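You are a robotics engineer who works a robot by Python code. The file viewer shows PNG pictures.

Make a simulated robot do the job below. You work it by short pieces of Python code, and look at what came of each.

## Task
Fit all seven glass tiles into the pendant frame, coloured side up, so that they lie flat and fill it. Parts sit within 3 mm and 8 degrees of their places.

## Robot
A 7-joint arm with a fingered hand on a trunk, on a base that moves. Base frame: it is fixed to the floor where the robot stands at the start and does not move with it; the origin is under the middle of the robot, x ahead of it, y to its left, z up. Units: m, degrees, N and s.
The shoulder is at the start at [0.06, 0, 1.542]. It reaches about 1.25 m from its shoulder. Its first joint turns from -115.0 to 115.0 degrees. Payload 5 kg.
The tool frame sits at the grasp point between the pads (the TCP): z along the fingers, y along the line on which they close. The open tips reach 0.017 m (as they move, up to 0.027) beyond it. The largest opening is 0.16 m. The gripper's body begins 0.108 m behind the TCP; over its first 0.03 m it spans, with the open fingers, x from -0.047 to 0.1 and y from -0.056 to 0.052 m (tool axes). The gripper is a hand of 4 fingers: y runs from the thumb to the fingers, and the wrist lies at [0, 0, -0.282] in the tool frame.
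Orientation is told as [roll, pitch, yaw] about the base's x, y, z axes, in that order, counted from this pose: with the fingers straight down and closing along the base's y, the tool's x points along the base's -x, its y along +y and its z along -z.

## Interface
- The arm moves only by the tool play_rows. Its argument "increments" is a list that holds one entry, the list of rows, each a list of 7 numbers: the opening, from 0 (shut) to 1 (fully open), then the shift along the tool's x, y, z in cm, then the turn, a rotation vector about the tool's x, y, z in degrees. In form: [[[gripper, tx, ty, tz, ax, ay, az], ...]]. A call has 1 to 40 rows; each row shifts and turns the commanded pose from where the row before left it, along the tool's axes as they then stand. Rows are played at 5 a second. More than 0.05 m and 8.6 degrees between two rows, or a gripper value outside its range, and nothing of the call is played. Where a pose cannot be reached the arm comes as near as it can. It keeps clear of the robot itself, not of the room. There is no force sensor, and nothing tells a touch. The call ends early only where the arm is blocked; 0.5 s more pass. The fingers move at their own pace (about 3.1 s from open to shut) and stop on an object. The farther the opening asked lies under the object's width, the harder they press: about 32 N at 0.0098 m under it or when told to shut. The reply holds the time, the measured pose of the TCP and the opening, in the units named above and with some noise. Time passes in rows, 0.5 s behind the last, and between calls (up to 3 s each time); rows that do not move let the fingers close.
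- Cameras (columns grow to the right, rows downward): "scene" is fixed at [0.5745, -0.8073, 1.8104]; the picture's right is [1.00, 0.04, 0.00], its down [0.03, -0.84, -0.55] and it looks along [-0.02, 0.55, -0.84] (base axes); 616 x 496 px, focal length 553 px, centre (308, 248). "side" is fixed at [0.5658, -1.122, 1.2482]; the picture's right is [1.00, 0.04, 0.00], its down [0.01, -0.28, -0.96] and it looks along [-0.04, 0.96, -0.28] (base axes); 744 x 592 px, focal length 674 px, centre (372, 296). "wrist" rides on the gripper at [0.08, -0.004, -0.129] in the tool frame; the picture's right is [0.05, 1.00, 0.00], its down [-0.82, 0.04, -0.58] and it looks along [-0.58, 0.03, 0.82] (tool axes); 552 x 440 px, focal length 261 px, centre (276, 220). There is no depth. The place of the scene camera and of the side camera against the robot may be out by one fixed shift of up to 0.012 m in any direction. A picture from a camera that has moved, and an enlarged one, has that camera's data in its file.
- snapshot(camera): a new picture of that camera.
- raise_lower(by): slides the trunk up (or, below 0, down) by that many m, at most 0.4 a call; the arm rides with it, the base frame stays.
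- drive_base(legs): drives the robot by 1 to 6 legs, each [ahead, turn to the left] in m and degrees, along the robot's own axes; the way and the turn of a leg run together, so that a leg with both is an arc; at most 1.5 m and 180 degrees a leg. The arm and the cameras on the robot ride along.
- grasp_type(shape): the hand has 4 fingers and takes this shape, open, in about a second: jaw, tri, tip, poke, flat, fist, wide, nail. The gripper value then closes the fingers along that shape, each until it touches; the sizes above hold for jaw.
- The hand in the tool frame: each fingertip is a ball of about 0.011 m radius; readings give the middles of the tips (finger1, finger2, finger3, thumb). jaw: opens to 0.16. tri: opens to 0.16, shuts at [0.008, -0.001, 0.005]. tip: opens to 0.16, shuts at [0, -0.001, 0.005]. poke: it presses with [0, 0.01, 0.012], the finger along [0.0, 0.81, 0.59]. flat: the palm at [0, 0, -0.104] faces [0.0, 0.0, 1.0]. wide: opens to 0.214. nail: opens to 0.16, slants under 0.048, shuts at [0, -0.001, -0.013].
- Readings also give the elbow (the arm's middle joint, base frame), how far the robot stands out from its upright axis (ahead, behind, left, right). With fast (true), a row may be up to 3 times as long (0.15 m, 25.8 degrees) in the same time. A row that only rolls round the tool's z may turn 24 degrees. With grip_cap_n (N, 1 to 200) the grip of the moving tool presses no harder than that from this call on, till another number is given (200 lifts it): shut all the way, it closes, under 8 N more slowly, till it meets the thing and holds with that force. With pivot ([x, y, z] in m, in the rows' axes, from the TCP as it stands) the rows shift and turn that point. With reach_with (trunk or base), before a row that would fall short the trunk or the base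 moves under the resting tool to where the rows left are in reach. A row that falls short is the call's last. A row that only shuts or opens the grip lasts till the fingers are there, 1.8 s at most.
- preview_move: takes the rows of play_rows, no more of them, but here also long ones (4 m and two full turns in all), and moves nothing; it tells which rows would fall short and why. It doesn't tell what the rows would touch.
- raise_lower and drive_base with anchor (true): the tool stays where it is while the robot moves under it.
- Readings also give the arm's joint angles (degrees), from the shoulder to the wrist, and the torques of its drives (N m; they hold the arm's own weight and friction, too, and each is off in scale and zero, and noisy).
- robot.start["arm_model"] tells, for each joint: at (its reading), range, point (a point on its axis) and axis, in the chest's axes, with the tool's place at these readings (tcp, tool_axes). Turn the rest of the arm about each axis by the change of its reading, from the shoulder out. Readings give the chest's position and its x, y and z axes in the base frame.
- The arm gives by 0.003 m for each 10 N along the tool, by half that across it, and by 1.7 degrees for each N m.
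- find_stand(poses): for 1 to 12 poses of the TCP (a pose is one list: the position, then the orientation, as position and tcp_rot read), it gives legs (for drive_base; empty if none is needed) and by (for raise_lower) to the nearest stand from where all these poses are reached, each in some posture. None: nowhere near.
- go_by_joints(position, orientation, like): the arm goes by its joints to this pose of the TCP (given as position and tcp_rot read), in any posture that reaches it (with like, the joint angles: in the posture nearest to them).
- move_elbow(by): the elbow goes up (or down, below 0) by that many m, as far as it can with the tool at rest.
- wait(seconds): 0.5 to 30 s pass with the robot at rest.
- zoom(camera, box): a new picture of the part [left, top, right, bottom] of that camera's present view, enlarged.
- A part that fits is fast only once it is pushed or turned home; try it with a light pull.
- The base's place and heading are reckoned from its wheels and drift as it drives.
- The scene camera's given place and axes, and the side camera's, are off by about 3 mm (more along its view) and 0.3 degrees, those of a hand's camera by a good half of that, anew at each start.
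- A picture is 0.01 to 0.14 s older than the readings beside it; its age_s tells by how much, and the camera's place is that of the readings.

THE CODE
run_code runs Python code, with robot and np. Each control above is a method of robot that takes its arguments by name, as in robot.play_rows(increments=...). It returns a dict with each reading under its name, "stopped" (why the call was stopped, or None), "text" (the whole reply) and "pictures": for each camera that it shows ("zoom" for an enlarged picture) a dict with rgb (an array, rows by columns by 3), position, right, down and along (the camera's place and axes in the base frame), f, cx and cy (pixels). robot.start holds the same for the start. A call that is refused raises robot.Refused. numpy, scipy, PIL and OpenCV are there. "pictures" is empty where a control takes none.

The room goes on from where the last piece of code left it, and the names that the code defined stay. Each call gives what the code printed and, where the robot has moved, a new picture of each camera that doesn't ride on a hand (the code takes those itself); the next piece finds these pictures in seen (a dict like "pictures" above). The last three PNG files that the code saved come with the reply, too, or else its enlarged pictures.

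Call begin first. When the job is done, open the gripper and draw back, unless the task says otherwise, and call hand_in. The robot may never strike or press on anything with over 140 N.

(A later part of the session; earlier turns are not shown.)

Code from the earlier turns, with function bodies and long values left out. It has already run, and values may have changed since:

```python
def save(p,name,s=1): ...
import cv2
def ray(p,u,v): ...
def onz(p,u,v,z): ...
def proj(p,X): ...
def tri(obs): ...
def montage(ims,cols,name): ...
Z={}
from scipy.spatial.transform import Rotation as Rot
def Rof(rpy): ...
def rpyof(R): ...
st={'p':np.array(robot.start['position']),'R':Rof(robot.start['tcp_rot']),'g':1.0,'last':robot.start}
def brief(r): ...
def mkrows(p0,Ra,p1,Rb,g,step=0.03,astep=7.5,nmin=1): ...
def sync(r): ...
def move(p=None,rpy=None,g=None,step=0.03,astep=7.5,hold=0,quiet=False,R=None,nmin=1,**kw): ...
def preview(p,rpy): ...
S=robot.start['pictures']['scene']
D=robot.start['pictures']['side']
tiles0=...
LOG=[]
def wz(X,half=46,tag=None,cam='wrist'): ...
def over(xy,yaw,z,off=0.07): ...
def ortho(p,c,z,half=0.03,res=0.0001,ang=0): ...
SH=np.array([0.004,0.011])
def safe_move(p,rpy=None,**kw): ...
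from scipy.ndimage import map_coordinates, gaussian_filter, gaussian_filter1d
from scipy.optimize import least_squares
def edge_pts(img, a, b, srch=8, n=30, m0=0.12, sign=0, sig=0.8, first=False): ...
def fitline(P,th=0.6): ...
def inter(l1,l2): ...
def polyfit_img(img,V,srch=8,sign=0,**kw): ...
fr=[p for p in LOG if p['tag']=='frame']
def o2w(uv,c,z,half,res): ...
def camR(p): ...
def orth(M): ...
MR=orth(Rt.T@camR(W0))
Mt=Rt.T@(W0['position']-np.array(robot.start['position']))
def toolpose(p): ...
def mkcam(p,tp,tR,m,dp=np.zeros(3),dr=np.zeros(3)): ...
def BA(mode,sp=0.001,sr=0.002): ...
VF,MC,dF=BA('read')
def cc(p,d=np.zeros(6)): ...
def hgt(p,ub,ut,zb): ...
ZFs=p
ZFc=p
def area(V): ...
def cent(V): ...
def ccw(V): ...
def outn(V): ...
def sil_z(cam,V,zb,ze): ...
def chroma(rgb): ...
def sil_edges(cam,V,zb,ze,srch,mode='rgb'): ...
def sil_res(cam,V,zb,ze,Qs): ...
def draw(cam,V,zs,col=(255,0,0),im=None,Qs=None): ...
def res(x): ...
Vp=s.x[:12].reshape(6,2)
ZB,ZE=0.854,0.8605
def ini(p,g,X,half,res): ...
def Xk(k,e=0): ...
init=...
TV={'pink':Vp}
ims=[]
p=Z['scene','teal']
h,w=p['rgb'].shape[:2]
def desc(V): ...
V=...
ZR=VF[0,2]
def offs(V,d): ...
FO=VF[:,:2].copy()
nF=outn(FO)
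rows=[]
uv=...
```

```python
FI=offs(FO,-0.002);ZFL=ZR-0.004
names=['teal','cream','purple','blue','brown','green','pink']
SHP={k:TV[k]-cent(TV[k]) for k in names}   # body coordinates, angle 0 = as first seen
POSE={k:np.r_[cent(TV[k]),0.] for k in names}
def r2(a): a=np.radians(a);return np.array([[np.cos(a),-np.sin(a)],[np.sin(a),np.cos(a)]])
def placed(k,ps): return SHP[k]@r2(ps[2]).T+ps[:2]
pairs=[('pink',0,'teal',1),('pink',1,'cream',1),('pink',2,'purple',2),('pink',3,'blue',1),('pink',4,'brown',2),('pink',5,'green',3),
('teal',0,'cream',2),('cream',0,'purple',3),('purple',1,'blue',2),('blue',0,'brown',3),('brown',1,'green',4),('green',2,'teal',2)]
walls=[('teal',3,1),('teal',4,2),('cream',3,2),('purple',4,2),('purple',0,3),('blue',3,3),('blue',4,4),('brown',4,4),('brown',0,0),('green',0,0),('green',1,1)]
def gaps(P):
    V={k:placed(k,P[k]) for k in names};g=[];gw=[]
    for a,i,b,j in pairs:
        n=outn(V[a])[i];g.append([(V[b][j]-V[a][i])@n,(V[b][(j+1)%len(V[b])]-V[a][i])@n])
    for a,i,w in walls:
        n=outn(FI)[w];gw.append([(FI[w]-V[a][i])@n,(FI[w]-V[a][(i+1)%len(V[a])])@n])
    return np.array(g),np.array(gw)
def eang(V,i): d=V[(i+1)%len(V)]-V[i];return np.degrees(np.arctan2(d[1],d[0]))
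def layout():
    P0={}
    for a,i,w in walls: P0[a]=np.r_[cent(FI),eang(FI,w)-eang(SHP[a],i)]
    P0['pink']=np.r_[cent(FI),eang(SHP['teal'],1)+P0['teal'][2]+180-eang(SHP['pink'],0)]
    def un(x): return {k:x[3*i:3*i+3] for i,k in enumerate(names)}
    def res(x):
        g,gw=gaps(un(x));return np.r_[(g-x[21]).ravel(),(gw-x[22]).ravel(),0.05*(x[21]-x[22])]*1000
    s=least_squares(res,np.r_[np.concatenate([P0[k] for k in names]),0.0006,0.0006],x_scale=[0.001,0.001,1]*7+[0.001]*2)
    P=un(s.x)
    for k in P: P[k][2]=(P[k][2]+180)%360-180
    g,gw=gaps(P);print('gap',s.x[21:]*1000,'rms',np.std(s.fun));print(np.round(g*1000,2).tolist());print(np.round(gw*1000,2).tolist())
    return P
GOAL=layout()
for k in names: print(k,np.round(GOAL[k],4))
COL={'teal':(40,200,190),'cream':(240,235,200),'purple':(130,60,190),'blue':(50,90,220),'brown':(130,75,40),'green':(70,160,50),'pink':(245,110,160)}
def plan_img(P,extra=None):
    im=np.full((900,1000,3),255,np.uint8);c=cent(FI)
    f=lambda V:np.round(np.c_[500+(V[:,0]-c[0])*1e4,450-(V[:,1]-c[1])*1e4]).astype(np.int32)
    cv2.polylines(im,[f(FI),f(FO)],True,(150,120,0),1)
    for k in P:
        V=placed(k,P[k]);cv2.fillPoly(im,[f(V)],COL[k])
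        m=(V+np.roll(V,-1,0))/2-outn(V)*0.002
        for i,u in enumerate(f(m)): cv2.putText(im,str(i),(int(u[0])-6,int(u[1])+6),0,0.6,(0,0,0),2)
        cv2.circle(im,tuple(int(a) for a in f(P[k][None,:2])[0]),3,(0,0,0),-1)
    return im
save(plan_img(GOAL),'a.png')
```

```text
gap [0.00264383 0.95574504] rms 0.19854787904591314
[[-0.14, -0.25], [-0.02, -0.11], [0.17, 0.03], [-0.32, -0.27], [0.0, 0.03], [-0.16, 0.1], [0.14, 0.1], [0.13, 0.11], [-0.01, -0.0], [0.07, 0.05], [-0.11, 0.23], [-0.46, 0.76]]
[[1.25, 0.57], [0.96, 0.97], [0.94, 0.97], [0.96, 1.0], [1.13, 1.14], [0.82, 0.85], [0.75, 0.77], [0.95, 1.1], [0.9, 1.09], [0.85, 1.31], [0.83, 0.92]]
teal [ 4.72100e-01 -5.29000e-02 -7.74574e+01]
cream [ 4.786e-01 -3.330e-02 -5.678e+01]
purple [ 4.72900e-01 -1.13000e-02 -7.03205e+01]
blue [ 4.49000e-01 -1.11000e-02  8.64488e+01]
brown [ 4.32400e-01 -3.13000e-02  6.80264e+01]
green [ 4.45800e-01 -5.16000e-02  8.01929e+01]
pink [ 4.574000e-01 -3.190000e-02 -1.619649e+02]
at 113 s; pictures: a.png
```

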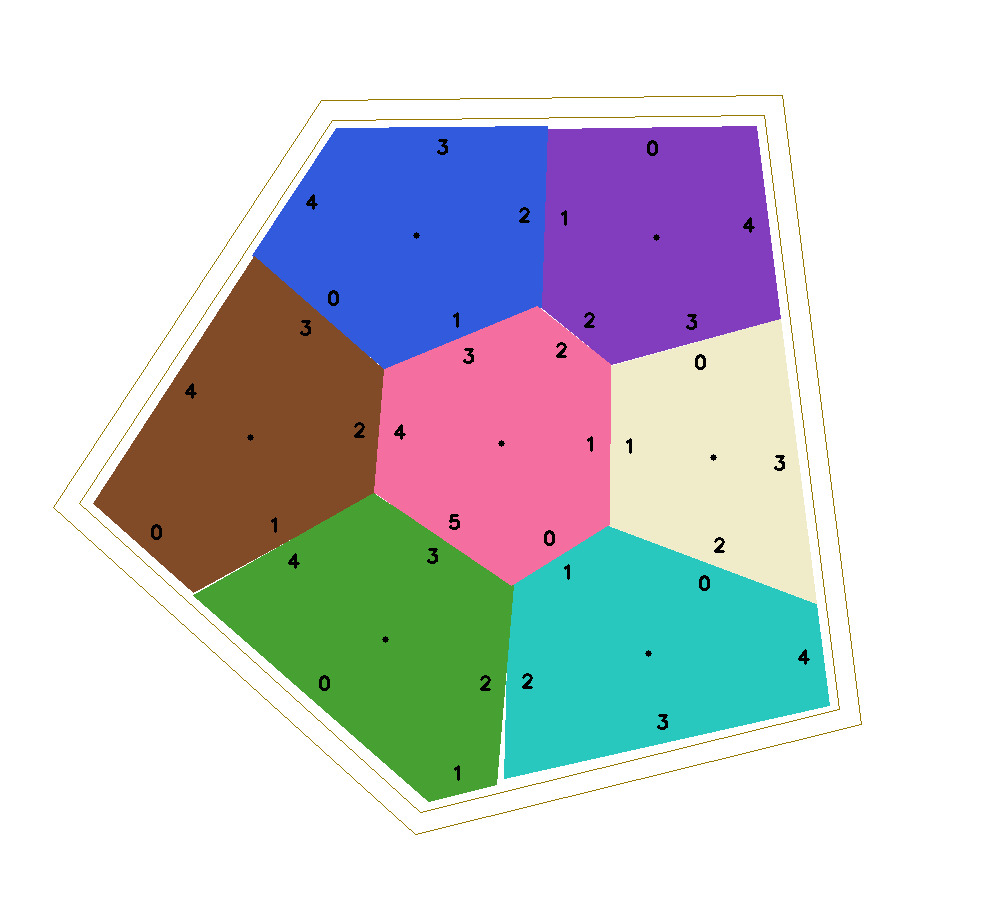

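```python
def fx(p,c):
    q=dict(p);Rc=Rot.from_rotvec(c[3:]).as_matrix()@orth(camR(p));q['position']=p['position']+c[:3];q['right'],q['down'],q['along']=Rc.T;return q
def zc(cam,k,uv,i):
    p=Z[cam,k];h,w=p['rgb'].shape[:2]
    return p,np.array(uv,float)-[380*(i%4),340*(i//4)]+[w//2-190,h//2-170]
obs={'scene':[],'side':[]}
def add(cam,p,uv,X): obs[cam].append((p,np.array(uv,float),np.array(X,float)))
def v3(k,i,z): return [*TV[k][i],z]
for cam,k,i,lst in [('scene','pink',1,[((590,117),0,ZE),((633,176),5,ZE),((538,233),3,ZB),((612,231),4,ZB)]),
 ('scene','brown',2,[((898,121),0,ZE),((1016,145),4,ZE),((956,226),2,ZB),((881,178),1,ZB)]),
 ('scene','cream',3,[((1280,120),0,ZE),((1396,174),3,ZE),((1325,236),2,ZB)]),
 ('scene','purple',4,[((174,470),0,ZE),((238,483),4,ZE),((146,540),1,ZB),((206,557),2,ZB)]),
 ('scene','green',5,[((580,471),0,ZE),((538,549),2,ZB),((599,547),3,ZB)]),
 ('scene','blue',7,[((1355,550),3,ZB),((1352,497),4,ZE)]),
 ('side','pink',1,[((506,270),3,ZB),((652,266),4,ZB),((460,231),2,ZB)]),
 ('side','brown',2,[((981,240),2,ZB),((836,196),1,ZB),((1058,230),3,ZB)]),
 ('side','cream',3,[((1354,263),2,ZB),((1212,225),1,ZB),((1466,201),3,ZB)]),
 ('side','purple',4,[((117,549),1,ZB),((212,562),2,ZB),((255,553),3,ZB)]),
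 ('side','green',5,[((513,543),2,ZB),((599,542),3,ZB)]),
 ('side','blue',7,[((1350,489),3,ZB)])]:
    for uv,j,z in lst:
        p,u=zc(cam,k,uv,i);add(cam,p,u,v3(k,j,z))
for uv,j in zip([(368,493),(558,647),(821,602),(797,324),(540,320)],range(5)): add('scene',ZFc,np.array(uv)/2,VF[j])
for uv,j in zip([(280,608),(597,717),(1057,686),(1023,492),(585,488)],range(5)): add('side',ZFs,np.array(uv)/2,VF[j])
CF={}
for cam in obs:
    def res(c): return np.concatenate([(proj(fx(p,c),X)-uv)/p['f']*1000 for p,uv,X in obs[cam]]+[c[:3]/0.02,c[3:]/0.01])
    s=least_squares(res,np.zeros(6),x_scale=0.001);CF[cam]=s.x;print(cam,np.round(s.x[:3],4),np.round(np.degrees(s.x[3:]),2));print(np.round(s.fun[:-6].reshape(-1,2),1).tolist())
Sc=fx(S,CF['scene']);Dc=fx(D,CF['side'])
ob={'beadtop':((291,51),(368,204)),'needle':((290.5,34),(365.3,202)),'sign_top_near':((493,161),(614,189)),'sign_top_far':((437,14),(521,162)),'sign_bot_near':((388,252),(498,362)),'sign_bot_far':((357,110),(446,288)),'signbase_near':((476,247),(623,362)),
'block_near_r_top':((444,387),(617,447)),'block_far_r':((416,265),(543,361)),'table_near_l':((192,459),(188,540)),'mat_near_l':((205,440),(217,518)),'mat_near_r':((367,426),(499,503)),'mat_far_l':((207,270),(247,377)),'mat_far_r':((343,260),(441,371)),'clamp':((373,381),(499,432)),'clampfar':((354,271),(458,356))}
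for k,(a,b) in ob.items():
    X,e=tri([(Sc,*a),(Dc,*b)]);print(k,np.round(X,4),e[0])
def gridmap(q,c,half,res,z=ZB):
    im=ortho(q,c,z,half,res).copy();n=im.shape[0]
    for x in np.arange(np.ceil((c[0]-half)*20)/20,c[0]+half,0.05):
        u=int(n/2+(x-c[0])/res);cv2.line(im,(u,0),(u,n),(255,0,0),1);cv2.putText(im,f'{x:.2f}',(u+2,12),0,0.4,(255,0,0),1)
    for y in np.arange(np.ceil((c[1]-half)*20)/20,c[1]+half,0.05):
        v=int(n/2-(y-c[1])/res);cv2.line(im,(0,v),(n,v),(255,0,0),1);cv2.putText(im,f'{y:.2f}',(2,v-2),0,0.4,(255,0,0),1)
    return im
zA=fx(robot.zoom(camera='scene',box=[190,0,440,180])['pictures']['zoom'],CF['scene']);zB=fx(robot.zoom(camera='scene',box=[330,200,600,450])['pictures']['zoom'],CF['scene'])
montage([gridmap(zA,[0.55,0.38],0.25,0.000625),gridmap(cc(LOG[25]['full']),[0.55,0.38],0.25,0.000625)],2,'a.png')
montage([gridmap(zB,[0.82,-0.33],0.25,0.000625),gridmap(cc(LOG[12]['full']),[0.82,-0.33],0.25,0.000625)],2,'b.png')
```

```text
scene [0.0024 0.0035 0.0015] [ 0.3  -0.04 -0.17]
[[-0.3, -0.3], [-0.3, -0.9], [-0.1, 0.0], [-0.5, -0.2], [0.6, 1.2], [0.4, 1.0], [-0.8, 0.8], [0.5, 0.9], [0.2, -0.7], [0.7, -0.5], [-0.6, -0.4], [0.2, -0.8], [0.7, -0.7], [0.8, -1.3], [0.3, -0.6], [0.1, -0.5], [0.0, 0.2], [-0.3, 0.2], [-0.7, 0.0], [-0.5, -0.4], [0.1, 0.6], [-0.1, 0.2], [-0.4, 0.5], [-0.3, 0.9], [-0.1, 0.8]]
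side [ 0.0021  0.0056 -0.0059] [-0.11 -0.02  0.05]
[[0.0, -0.6], [-0.3, -0.4], [0.1, -0.3], [0.4, 0.5], [1.1, 0.9], [0.2, 0.4], [-0.2, -0.3], [-0.0, -0.9], [-0.6, 0.9], [0.6, -0.9], [0.3, -0.7], [0.2, -0.6], [0.2, -0.5], [-0.2, -0.5], [-0.8, -0.6], [-0.0, 0.7], [-0.0, 0.7], [-0.4, 0.8], [-0.5, 0.8], [-0.1, 0.8]]
beadtop [0.5043 0.236  1.0326] 0.0008
needle [0.4974 0.3062 1.0259] 0.0029
sign_top_near [ 0.8676 -0.1558  1.1168] 0.0004
sign_top_far [0.8108 0.2586 1.1153] 0.0028
sign_bot_near [ 0.7187 -0.1779  0.8627] 0.0024
sign_bot_far [0.6655 0.2473 0.8554] 0.0009
signbase_near [ 0.906  -0.1558  0.857 ] 0.0008
block_near_r_top [ 0.8007 -0.4686  0.8859] 0.0003
block_far_r [ 0.7723 -0.22    0.8823] 0.0003
table_near_l [ 0.3771 -0.5938  0.8502] 0.0003
mat_near_l [ 0.3955 -0.5628  0.8527] 0.0002
mat_near_r [ 0.6695 -0.531   0.8557] 0.0001
mat_far_l [ 0.3524 -0.2285  0.8538] 0.0014
mat_far_r [ 0.6302 -0.1952  0.8541] 0.0009
clamp [ 0.6767 -0.4671  0.8999] 0.0008
clampfar [ 0.649  -0.2483  0.8991] 0.0011
at 113 s; pictures: a.png, b.png
```

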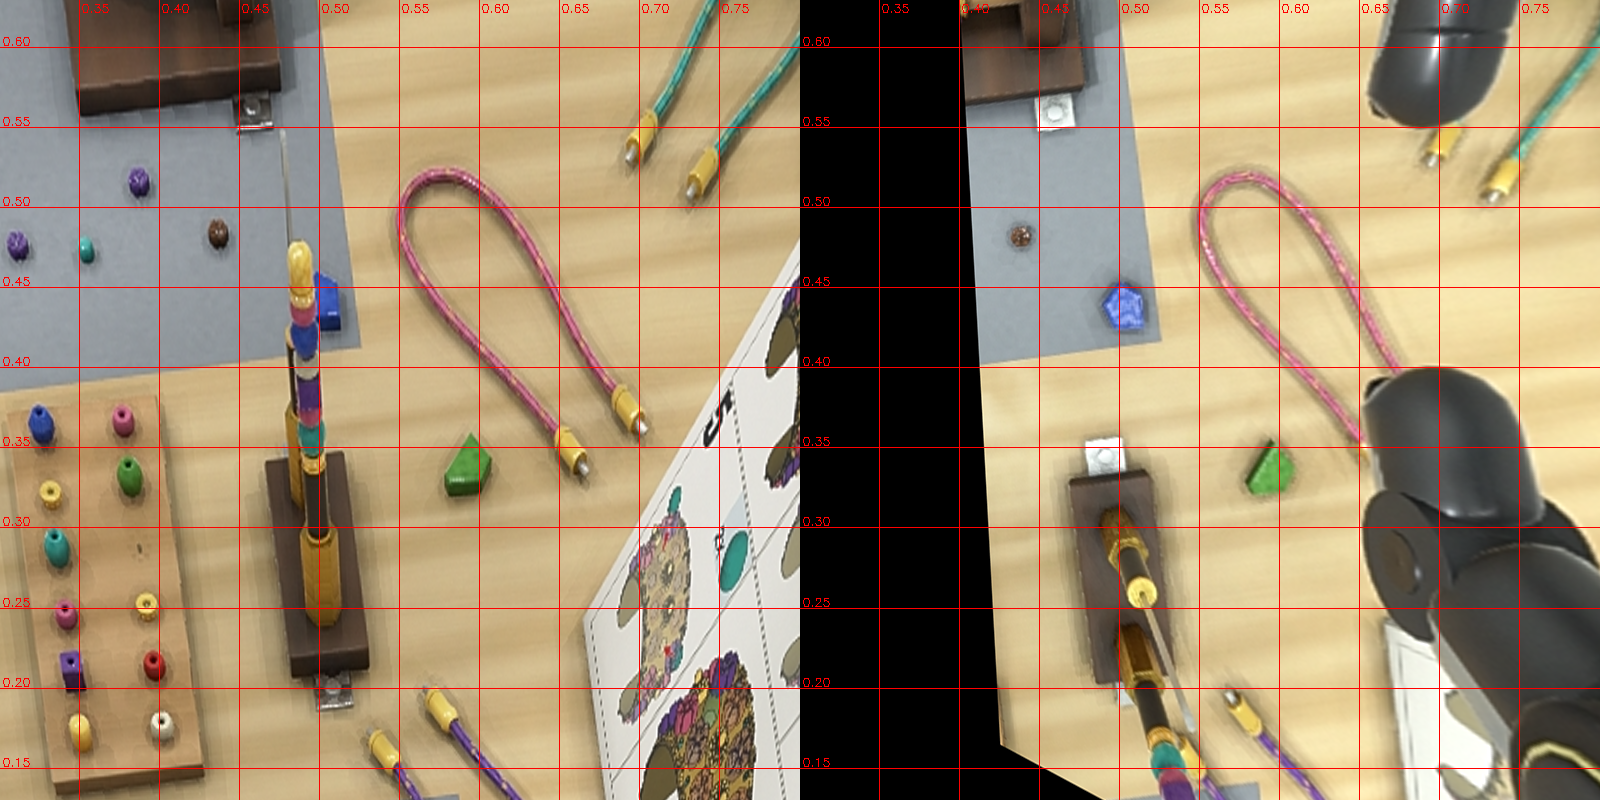

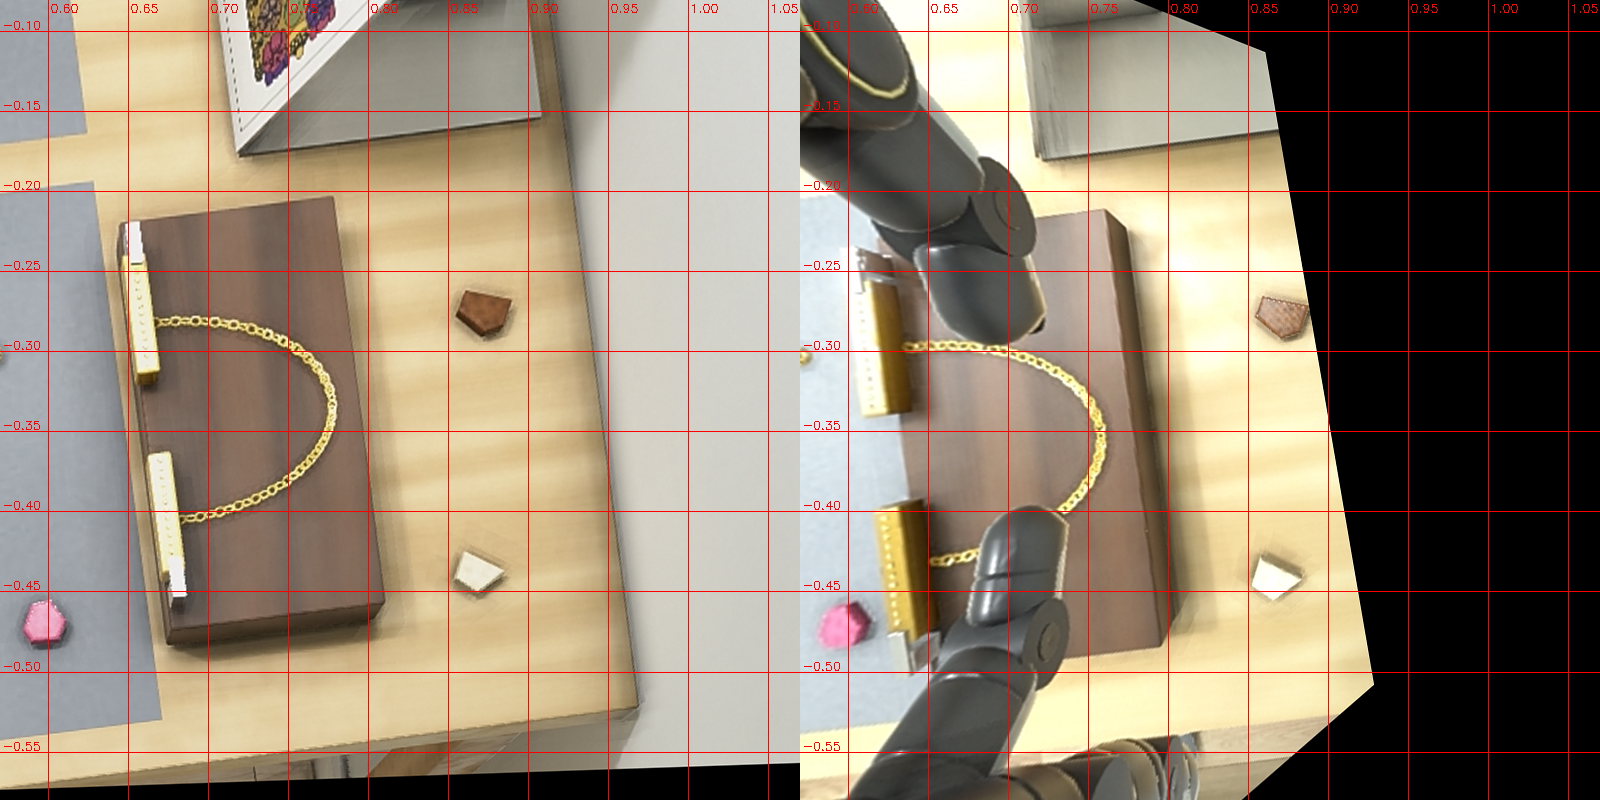

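```python
MtR=np.array([0.0798,-0.0035,-0.1284])
def nadir(xy,yaw,zc=1.07,tilt=12,**kw):
    R=Rof([0,0,yaw])@Rot.from_euler('y',tilt,degrees=True).as_matrix()
    p=np.array([xy[0],xy[1],zc])-R@(Mt+MC[:3])
    return p,R
p,R=nadir([0.472,-0.379],-13);print(p,R@MR[:,2],rpyof(R))
safe_move([0.56,0.3,1.10],quiet=True);safe_move([0.56,-0.06,1.10],quiet=True)
def fitshape(k,pic,V0,srch=5,mode='rgb'):
    q=cc(pic);uv=proj(q,np.c_[V0,np.full(len(V0),ZE)])
    img=q['rgb'].astype(float) if mode=='rgb' else chroma(q['rgb'])
    C,Qs=polyfit_img(img,uv,srch=srch,m0=0.2)
    return np.array([onz(q,*c,ZE)[:2] for c in C]),q
def locate(k,pic,ps0,srch=(25,10,4),zb=ZB,mode='chroma',q=None):
    q=cc(pic) if q is None else q;ps=np.array(ps0,float)
    for sr in srch:
        Qs=sil_edges(q,placed(k,ps),zb,zb+0.0065,sr,mode if sr>5 else 'rgb')
        s=least_squares(lambda x:sil_res(q,placed(k,x),zb,zb+0.0065,Qs),ps,x_scale=[0.001,0.001,1],loss='soft_l1');ps=s.x
    return ps,np.sqrt(np.mean(s.fun**2)),q,Qs
ims=[];NAD={}
for k,yaw in [('purple',-17),('teal',-13)]:
    p,R=nadir(POSE[k][:2],yaw)
    safe_move([p[0],p[1],max(1.0,st['p'][2])],rpyof(R),quiet=True)
    safe_move(p,rpyof(R),hold=5)
    pic=wz([*POSE[k][:2],ZE],tag=k);NAD[k]=pic
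    ps,e,q,Qs=locate(k,pic,POSE[k]);print(k,ps,e)
    V,q=fitshape(k,pic,placed(k,ps),srch=7);V,q=fitshape(k,pic,V,srch=3);print(desc(V),area(V)*1e6,cent(V));pic['V']=V
    ims.append(draw(q,V,[ZE]))
montage(ims,2,'a.png')
```

```text
[ 0.523726   -0.38518656  0.9262958 ] [ 0.39073427 -0.05851836 -0.91864157] [ 7.9513867e-16  1.2000000e+01 -1.3000000e+01]
t 120.6 pos [0.658, -0.0611, 0.9248] rot [-0.1, 12.1, -16.9] w 0.0487 stop None q [23.3, 78.1, 22.0, 89.4, -41.3, 33.5, -50.7]
purple [ 0.60640537 -0.04906709 -0.08164931] 0.40152883401945666
<96> 20.9 <92> 17.7 <127> 9.2 <125> 17.3 <98> 19.3 476.13390009561795 [ 0.60639986 -0.04907825]
t 125.5 pos [0.5237, -0.3832, 0.9259] rot [-0.1, 11.8, -13.0] w 0.0487 stop None q [51.1, 76.7, 18.1, 90.4, -47.4, 33.6, -77.9]
teal [ 0.47108681 -0.37522437 -2.83774432] 1.7707772556481083
<124> 22.5 <127> 9.6 <127> 21.4 <71> 34.3 <91> 10.2 574.1610972310324 [ 0.47142747 -0.37517959]
at 126 s; pictures: scene, side, a.png
```

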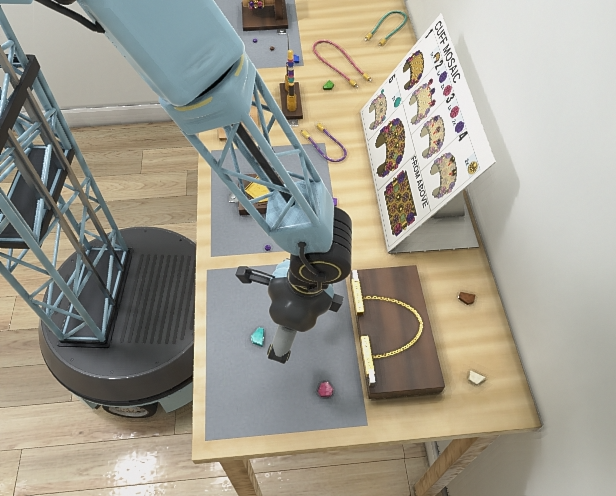

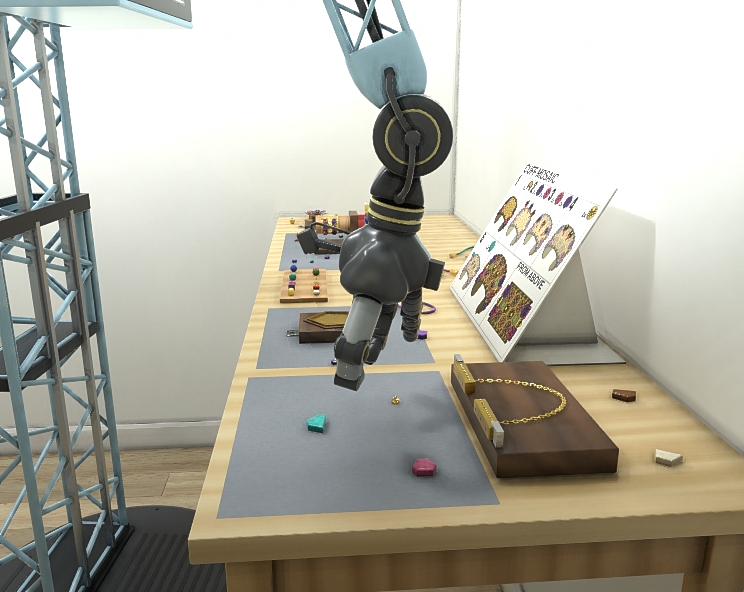

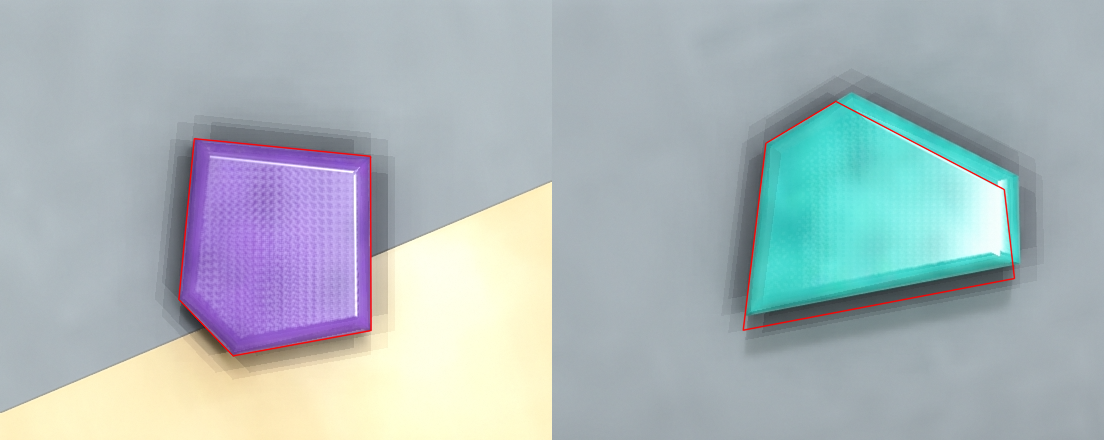

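```python
S1=fx(seen['scene'],CF['scene']);D1=fx(seen['side'],CF['side'])
montage([np.hstack([S['rgb'][0:270,340:510],S1['rgb'][0:270,340:510]]).repeat(3,0).repeat(3,1)],1,'a.png')
ob={'sign_top_near':((496,162),(618,189)),'sign_top_far':((441,14),(526,162)),'sign_bot_near':((390,253),(501,362)),'sign_bot_far':((361,110),(451,288))}
for k,(a,b) in ob.items():
    X,e=tri([(S1,*a),(D1,*b)]);print(k,np.round(X,4),e[0])
pic=NAD['teal'];q=cc(pic)
V=np.array([onz(q,*c,ZE)[:2] for c in [(299,91),(214,143),(196,316),(468,264),(467,175)]])
V=np.roll(V,0,0)
V,q=fitshape('teal',pic,V,srch=4);print(desc(V),area(V)*1e6,cent(V));save(draw(q,V,[ZE]),'b.png',2)
print(desc(TV['teal']))
```

```text
sign_top_near [ 0.8722 -0.1582  1.1171] 0.0003
sign_top_far [0.82   0.259  1.1153] 0.002
sign_bot_near [ 0.7225 -0.1811  0.8641] 0.0023
sign_bot_far [0.6757 0.2476 0.8555] 0.0011
<128> 11.7 <127> 19.8 <71> 34.7 <97> 9.9 <118> 22.1 575.555948188422 [ 0.47014506 -0.37411283]
<118> 22.5 <128> 11.2 <123> 19.5 <76> 33.3 <95> 10.2
at 126 s; pictures: a.png, b.png
```

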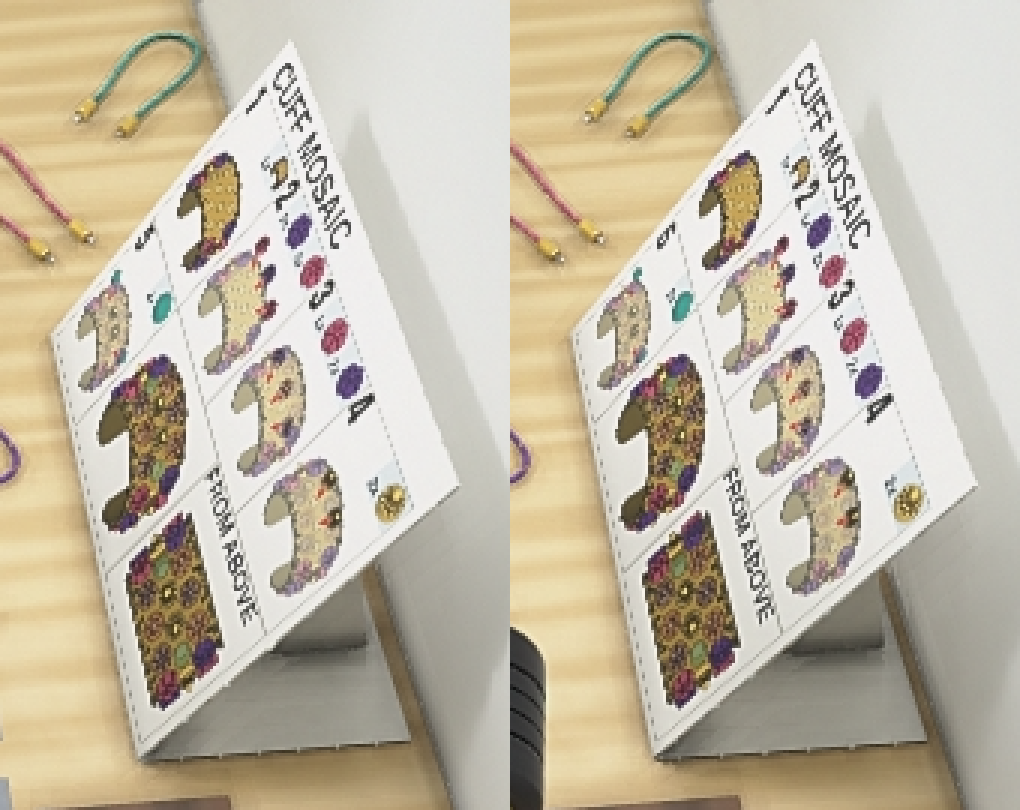

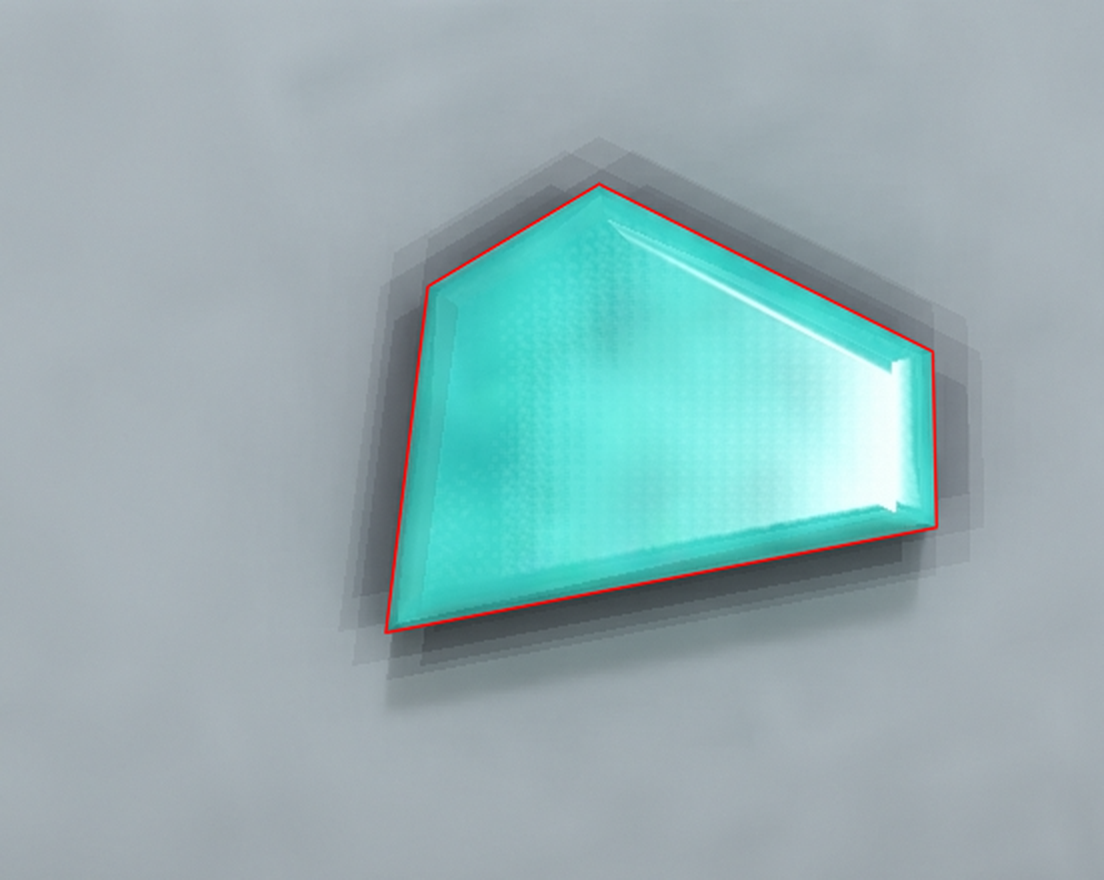

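```python
V=np.roll(V,1,0);TV['teal']=V;SHP['teal']=V-cent(V);POSE['teal']=np.r_[cent(V),0]
V=NAD['purple']['V'];TV['purple']=V;SHP['purple']=V-cent(V);POSE['purple']=np.r_[cent(V),0]
GOAL=layout()
def hand_spheres(w=0.048):
    o=(w-0.048)/2;S_=[]
    def cap(a,b,r,n=5,t=''):
        for s in np.linspace(0,1,n): S_.append((*(np.array(a)*(1-s)+np.array(b)*s),r,t))
    cap((0,-0.036-o,-0.014),(0,-0.062-o,-0.024),0.014,4,'tip');cap((0,-0.062-o,-0.024),(0,-0.078-o,-0.054),0.017,4,'thumb');cap((0,-0.078-o,-0.054),(0,-0.04,-0.11),0.018,5,'thumb')
    cap((0,0.035+o,-0.012),(0,0.058+o,-0.022),0.012,4,'tip');cap((0,0.058+o,-0.022),(0,0.07+o,-0.055),0.014,4,'mid');cap((0,0.07+o,-0.055),(0,0.04,-0.10),0.014,4,'mid')
    for x in(-0.03,0.03): cap((x,0.124,-0.014),(x,0.118,-0.02),0.0115,2,'sparetip');cap((x,0.106,-0.032),(x,0.04,-0.10),0.015,8,'spare')
    for x in(-0.022,0.022):
        for z in(-0.12,-0.145): cap((x,-0.03,z),(x,0.03,z),0.028,3,'palm')
    cap((0.04,0,-0.135),(0.088,-0.004,-0.137),0.02,4,'cam');cap((-0.047,0,-0.11),(-0.047,0,-0.14),0.012,3,'box')
    cap((0,0,-0.17),(0,0,-0.24),0.04,4,'neck');cap((0,0,-0.282),(0,0,-0.283),0.062,1,'wrist')
    return np.array([s[:4] for s in S_]),[s[4] for s in S_]
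def sd_box(P,c,h,R):
    q=np.abs((P-c)@R)-h;return np.linalg.norm(np.maximum(q,0),axis=1)+np.minimum(q.max(1),0)
def sd_cap(P,a,b,r):
    a=np.array(a);b=np.array(b);t=np.clip((P-a)@(b-a)/((b-a)@(b-a)),0,1);return np.linalg.norm(P-a-t[:,None]*(b-a),axis=1)-r
RT=Rot.from_euler('z',7,degrees=True).as_matrix()
sA,sB,sC,sD=map(np.array,([0.7225,-0.181,0.858],[0.6757,0.2476,0.858],[0.82,0.259,1.116],[0.8722,-0.158,1.116]))
e1=(sB-sA)/np.linalg.norm(sB-sA);e2=(sD-sA)-e1*((sD-sA)@e1);e2/=np.linalg.norm(e2);RS=np.stack([e1,e2,np.cross(e1,e2)],1)
WALL0=np.array([0.97,-0.52,0]);WN=-RT[:,0]
def zbox(cx,cy,hx,hy,top): return lambda P:sd_box(P,np.array([cx,cy,(top+ZB)/2]),np.array([hx,hy,(top-ZB)/2]),RT)
def poly_cap(pts,r): return lambda P:np.min([sd_cap(P,[*a,ZB+r],[*b,ZB+r],r) for a,b in zip(pts[:-1],pts[1:])],0)
OBS={'sign':lambda P:sd_box(P,(sA+sB+sC+sD)/4,np.array([0.217,0.152,0.004]),RS),
'signbase':zbox(0.792,0.04,0.097,0.213,ZB+0.004),'signleg':zbox(0.82,0.04,0.06,0.14,1.0),
'wall':lambda P:(P-WALL0)@WN,
'block':zbox(0.725,-0.352,0.066,0.127,0.886),'clamp':zbox(0.664,-0.358,0.01,0.12,0.902),
'spike1':lambda P:sd_cap(P,[0.504,0.236,ZB],[0.504,0.236,1.03],0.013),'spike2':lambda P:np.minimum(sd_cap(P,[0.496,0.305,ZB],[0.496,0.305,0.94],0.013),sd_cap(P,[0.496,0.305,ZB],[0.496,0.305,1.035],0.003)),
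'spikebase':zbox(0.499,0.27,0.025,0.066,0.872),'beadtray':zbox(0.368,0.255,0.048,0.122,0.885),
'cuffbase':zbox(0.405,0.63,0.063,0.07,0.875),'cuff':zbox(0.40,0.64,0.06,0.04,0.98),
'frameblock':zbox(0.458,-0.034,0.058,0.052,0.874),
'pinkcord':poly_cap([(0.655,0.352),(0.60,0.41),(0.565,0.45),(0.55,0.495),(0.578,0.521),(0.615,0.50),(0.65,0.445),(0.685,0.385)],0.003),
'pinkend1':poly_cap([(0.652,0.355),(0.664,0.335)],0.007),'pinkend2':poly_cap([(0.688,0.38),(0.701,0.36)],0.007),
'purplecord':poly_cap([(0.545,0.15),(0.58,0.09),(0.61,0.05),(0.635,0.07),(0.62,0.125),(0.585,0.18)],0.004),
'beads':lambda P:np.min([np.linalg.norm(P-np.array([x,y,ZB+0.004]),axis=1)-0.007 for x,y in[(0.437,0.481),(0.387,0.513),(0.355,0.47),(0.312,0.473),(0.572,-0.303),(0.475,-0.183)]],0),
'table':lambda P:P[:,2]-ZB}
def clear(p,R,w=0.048,skip=()):
    H,T=hand_spheres(w);P=H[:,:3]@R.T+p;o=[]
    for k,f in OBS.items():
        if k in skip: continue
        d=f(P)-H[:,3];i=np.argmin(d);o.append((round(float(d[i])*1000,1),k,T[i]))
    return sorted(o)
def path_clear(p0,Ra,p1,Rb,w,skip=()):
    rv=Rot.from_matrix(Ra.T@Rb).as_rotvec();n=int(max(2,np.linalg.norm(p1-p0)/0.01,np.degrees(np.linalg.norm(rv))/4));best={}
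    for t in np.linspace(0,1,n+1):
        for d,k,pt in clear(p0+(p1-p0)*t,Ra@Rot.from_rotvec(rv*t).as_matrix(),w,skip):
            if k not in best or d<best[k][0]: best[k]=(d,k,pt)
    return sorted(best.values())
def go(p=None,yaw=None,R=None,margin=8,skip=(),w=None,prev=True,**kw):
    p=st['p'].copy() if p is None else np.array(p,float)
    R=(st['R'] if yaw is None else Rof([0,0,yaw])) if R is None else R
    c=path_clear(st['p'],st['R'],p,R,w or max(st['last']['width'],0.02),skip)
    assert c[0][0]>=margin,c[:3]
    if prev:
        rows=mkrows(st['p'],st['R'],p,R,st['g'],0.05,8.5);t=robot.preview_move(increments=[rows[:40]])['text'];assert 'every row is in reach' in t,t
    return move(p,R=R,**kw)
p,R=nadir(POSE['purple'][:2],-17);print('at the brush',clear(p,R)[:3])
def overlay_hand(q,p,R,w):
    im=q['rgb'].copy();H,T=hand_spheres(w);P=H[:,:3]@R.T+p;uv=proj(q,P);dz=(P-q['position'])@q['along']
    for u,r,z in zip(uv,H[:,3],dz): cv2.circle(im,(int(u[0]),int(u[1])),int(r*q['f']/z),(255,0,0),1)
    return im
go([0.47,-0.40,0.95],yaw=-90,hold=3)
z1=fx(robot.zoom(camera='side',box=[160,60,520,440])['pictures']['zoom'],CF['side'])
r=st['last'];a=overlay_hand(z1,np.array(r['position']),Rof(r['tcp_rot']),r['width'])
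go([0.47,-0.40,0.95],yaw=-13,hold=3)
z2=fx(robot.zoom(camera='side',box=[160,60,520,440])['pictures']['zoom'],CF['side'])
r=st['last'];b=overlay_hand(z2,np.array(r['position']),Rof(r['tcp_rot']),r['width'])
montage([a,b],2,'a.png')
```

```text
gap [-0.01928076  0.97818179] rms 0.10183527942530281
[[-0.04, -0.03], [-0.08, -0.14], [0.22, 0.17], [-0.25, -0.18], [0.08, 0.09], [-0.04, 0.02], [0.04, 0.04], [0.03, 0.06], [-0.06, -0.08], [0.02, -0.05], [-0.15, -0.03], [-0.1, 0.0]]
[[1.02, 1.0], [0.91, 0.92], [0.92, 0.92], [1.08, 1.01], [1.2, 1.2], [0.89, 0.88], [0.82, 0.82], [0.98, 1.0], [1.0, 1.13], [0.98, 0.98], [0.93, 0.92]]
at the brush [(-2.1, 'sign', 'sparetip'), (21.9, 'signleg', 'sparetip'), (64.3, 'signbase', 'sparetip')]
t 128.4 pos [0.4696, -0.4001, 0.9501] rot [0.1, 0.0, -89.9] w 0.0487 stop None q [46.7, 68.6, 2.7, 105.3, -21.2, 6.6, -24.8]
t 131.3 pos [0.4706, -0.4002, 0.9504] rot [-0.1, 0.2, -13.1] w 0.0487 stop None q [52.4, 69.2, 9.5, 105.2, -57.1, 10.9, -69.2]
at 131 s; pictures: scene, side, a.png
```

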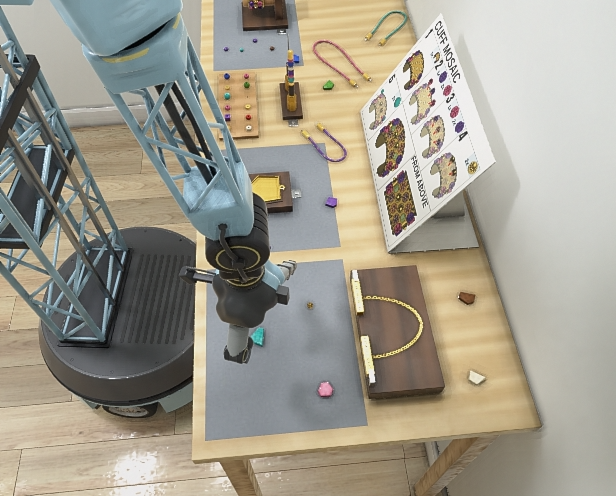

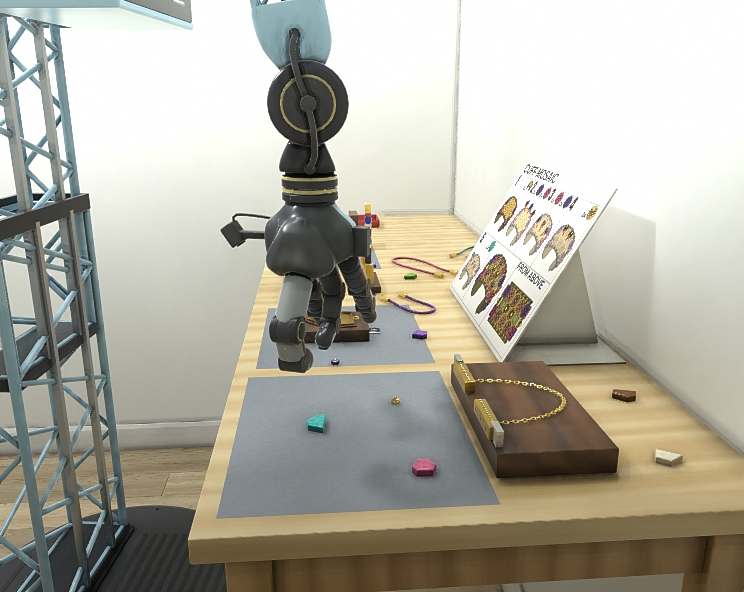

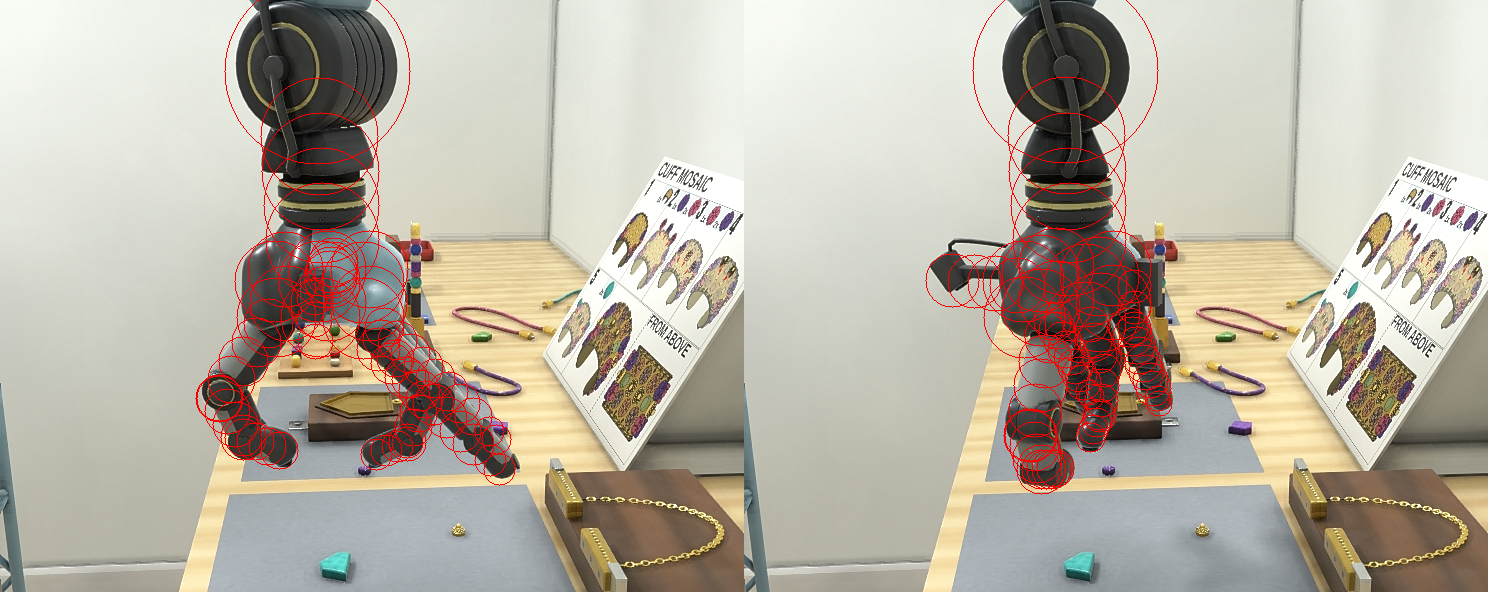

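```python
LOOSE=set(names)
def tile_sd(P):
    if not LOOSE: return np.ones(len(P))
    return np.min([np.hypot(np.maximum(np.linalg.norm(P[:,:2]-POSE[k][:2],axis=1)-0.017,0),np.maximum(P[:,2]-ZB-0.008,0)) for k in LOOSE],0)
OBS['tiles']=tile_sd
go([0.45,-0.415,0.92],yaw=-90,g=0.22,quiet=True)
go([0.45,-0.415,0.868],hold=3,margin=5,step=0.01)
def fz(cam,X,half=40):
    q=Sc if cam=='scene' else Dc
    u,v=proj(q,X);h,w=q['rgb'].shape[:2];hv=half*h/w
    return fx(robot.zoom(camera=cam,box=[float(u-half),float(v-hv),float(u+half),float(v+hv)])['pictures']['zoom'],CF[cam])
ims=[];TD=[]
for z in [0.862,0.858,0.856,0.855,0.854,0.853,0.852,0.851]:
    r=move([0.45,-0.415,z],hold=3,quiet=True)
    s_=fz('side',[0.45,-0.415,0.86],62);pic=wz([*POSE['teal'][:2],ZE],tag='td')
    tp,tR=toolpose(pic)
    ps,e,q,Qs=locate('teal',pic,POSE['teal'],srch=(12,4))
    TD.append((z,s_,pic,r));print(z,r['position'],r['tcp_rot'],r['fingertips'][1],r['fingertips'][3],np.round(ps,4),r['joint torques'][1])
    ims.append(s_['rgb'][200:400,170:570])
move([0.45,-0.415,0.88],quiet=True)
montage(ims,4,'a.png')
tmpl=TD[0][1]['rgb'][215:290,215:300]
for z,s_,pic,r in TD:
    m=cv2.matchTemplate(s_['rgb'],tmpl,cv2.TM_SQDIFF);print(z,np.unravel_index(m.argmin(),m.shape))
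```

```text
t 135.8 pos [0.4515, -0.4133, 0.8683] rot [-0.2, 0.0, -90.0] w 0.0347 stop None q [47.9, 77.6, 1.5, 98.8, -21.4, 4.1, -26.2]
0.862 [0.4509, -0.413, 0.8634] [-0.1, 0.0, -90.0] [0.0001, 0.0283, -0.0122] [0.0004, -0.0297, -0.014] [ 0.469  -0.3728 -2.2175] -31.71
0.858 [0.4508, -0.413, 0.8583] [-0.1, 0.0, -90.0] [0.0001, 0.0283, -0.0122] [0.0004, -0.0297, -0.014] [ 0.4694 -0.3746 -0.0565] -32.93
0.856 [0.4511, -0.413, 0.8571] [-0.2, 0.0, -90.0] [0.0001, 0.0283, -0.0122] [0.0004, -0.0297, -0.014] [ 0.4698 -0.3747  0.0687] -32.44
0.855 [0.4516, -0.4129, 0.8554] [-0.1, 0.0, -90.0] [0.0001, 0.0283, -0.0122] [0.0004, -0.0297, -0.014] [ 0.4706 -0.3733 -0.0694] -32.83
0.854 [0.4523, -0.4145, 0.8535] [-0.1, 0.0, -90.0] [0.0001, 0.0283, -0.0122] [0.0004, -0.0297, -0.014] [ 0.4698 -0.3732 -0.277 ] -33.12
0.853 [0.4523, -0.4145, 0.8535] [-0.1, 0.0, -90.0] [0.0001, 0.0283, -0.0122] [0.0004, -0.0297, -0.014] [ 0.4699 -0.3731 -2.1216] -32.8
0.852 [0.4504, -0.4133, 0.8514] [-0.1, 0.0, -90.0] [0.0001, 0.0283, -0.0122] [0.0004, -0.0297, -0.014] [ 0.4696 -0.3729 -0.7633] -32.17
0.851 [0.4523, -0.4151, 0.8509] [-0.1, 0.0, -90.0] [0.0001, 0.0283, -0.0122] [0.0004, -0.0297, -0.014] [ 0.4694 -0.3727 -1.7417] -31.71
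0.862 (np.int64(215), np.int64(215))
0.858 (np.int64(240), np.int64(212))
0.856 (np.int64(225), np.int64(636))
0.855 (np.int64(231), np.int64(637))
0.854 (np.int64(236), np.int64(638))
0.853 (np.int64(236), np.int64(638))
0.852 (np.int64(241), np.int64(638))
0.851 (np.int64(244), np.int64(639))
at 144 s; pictures: scene, side, a.png
```

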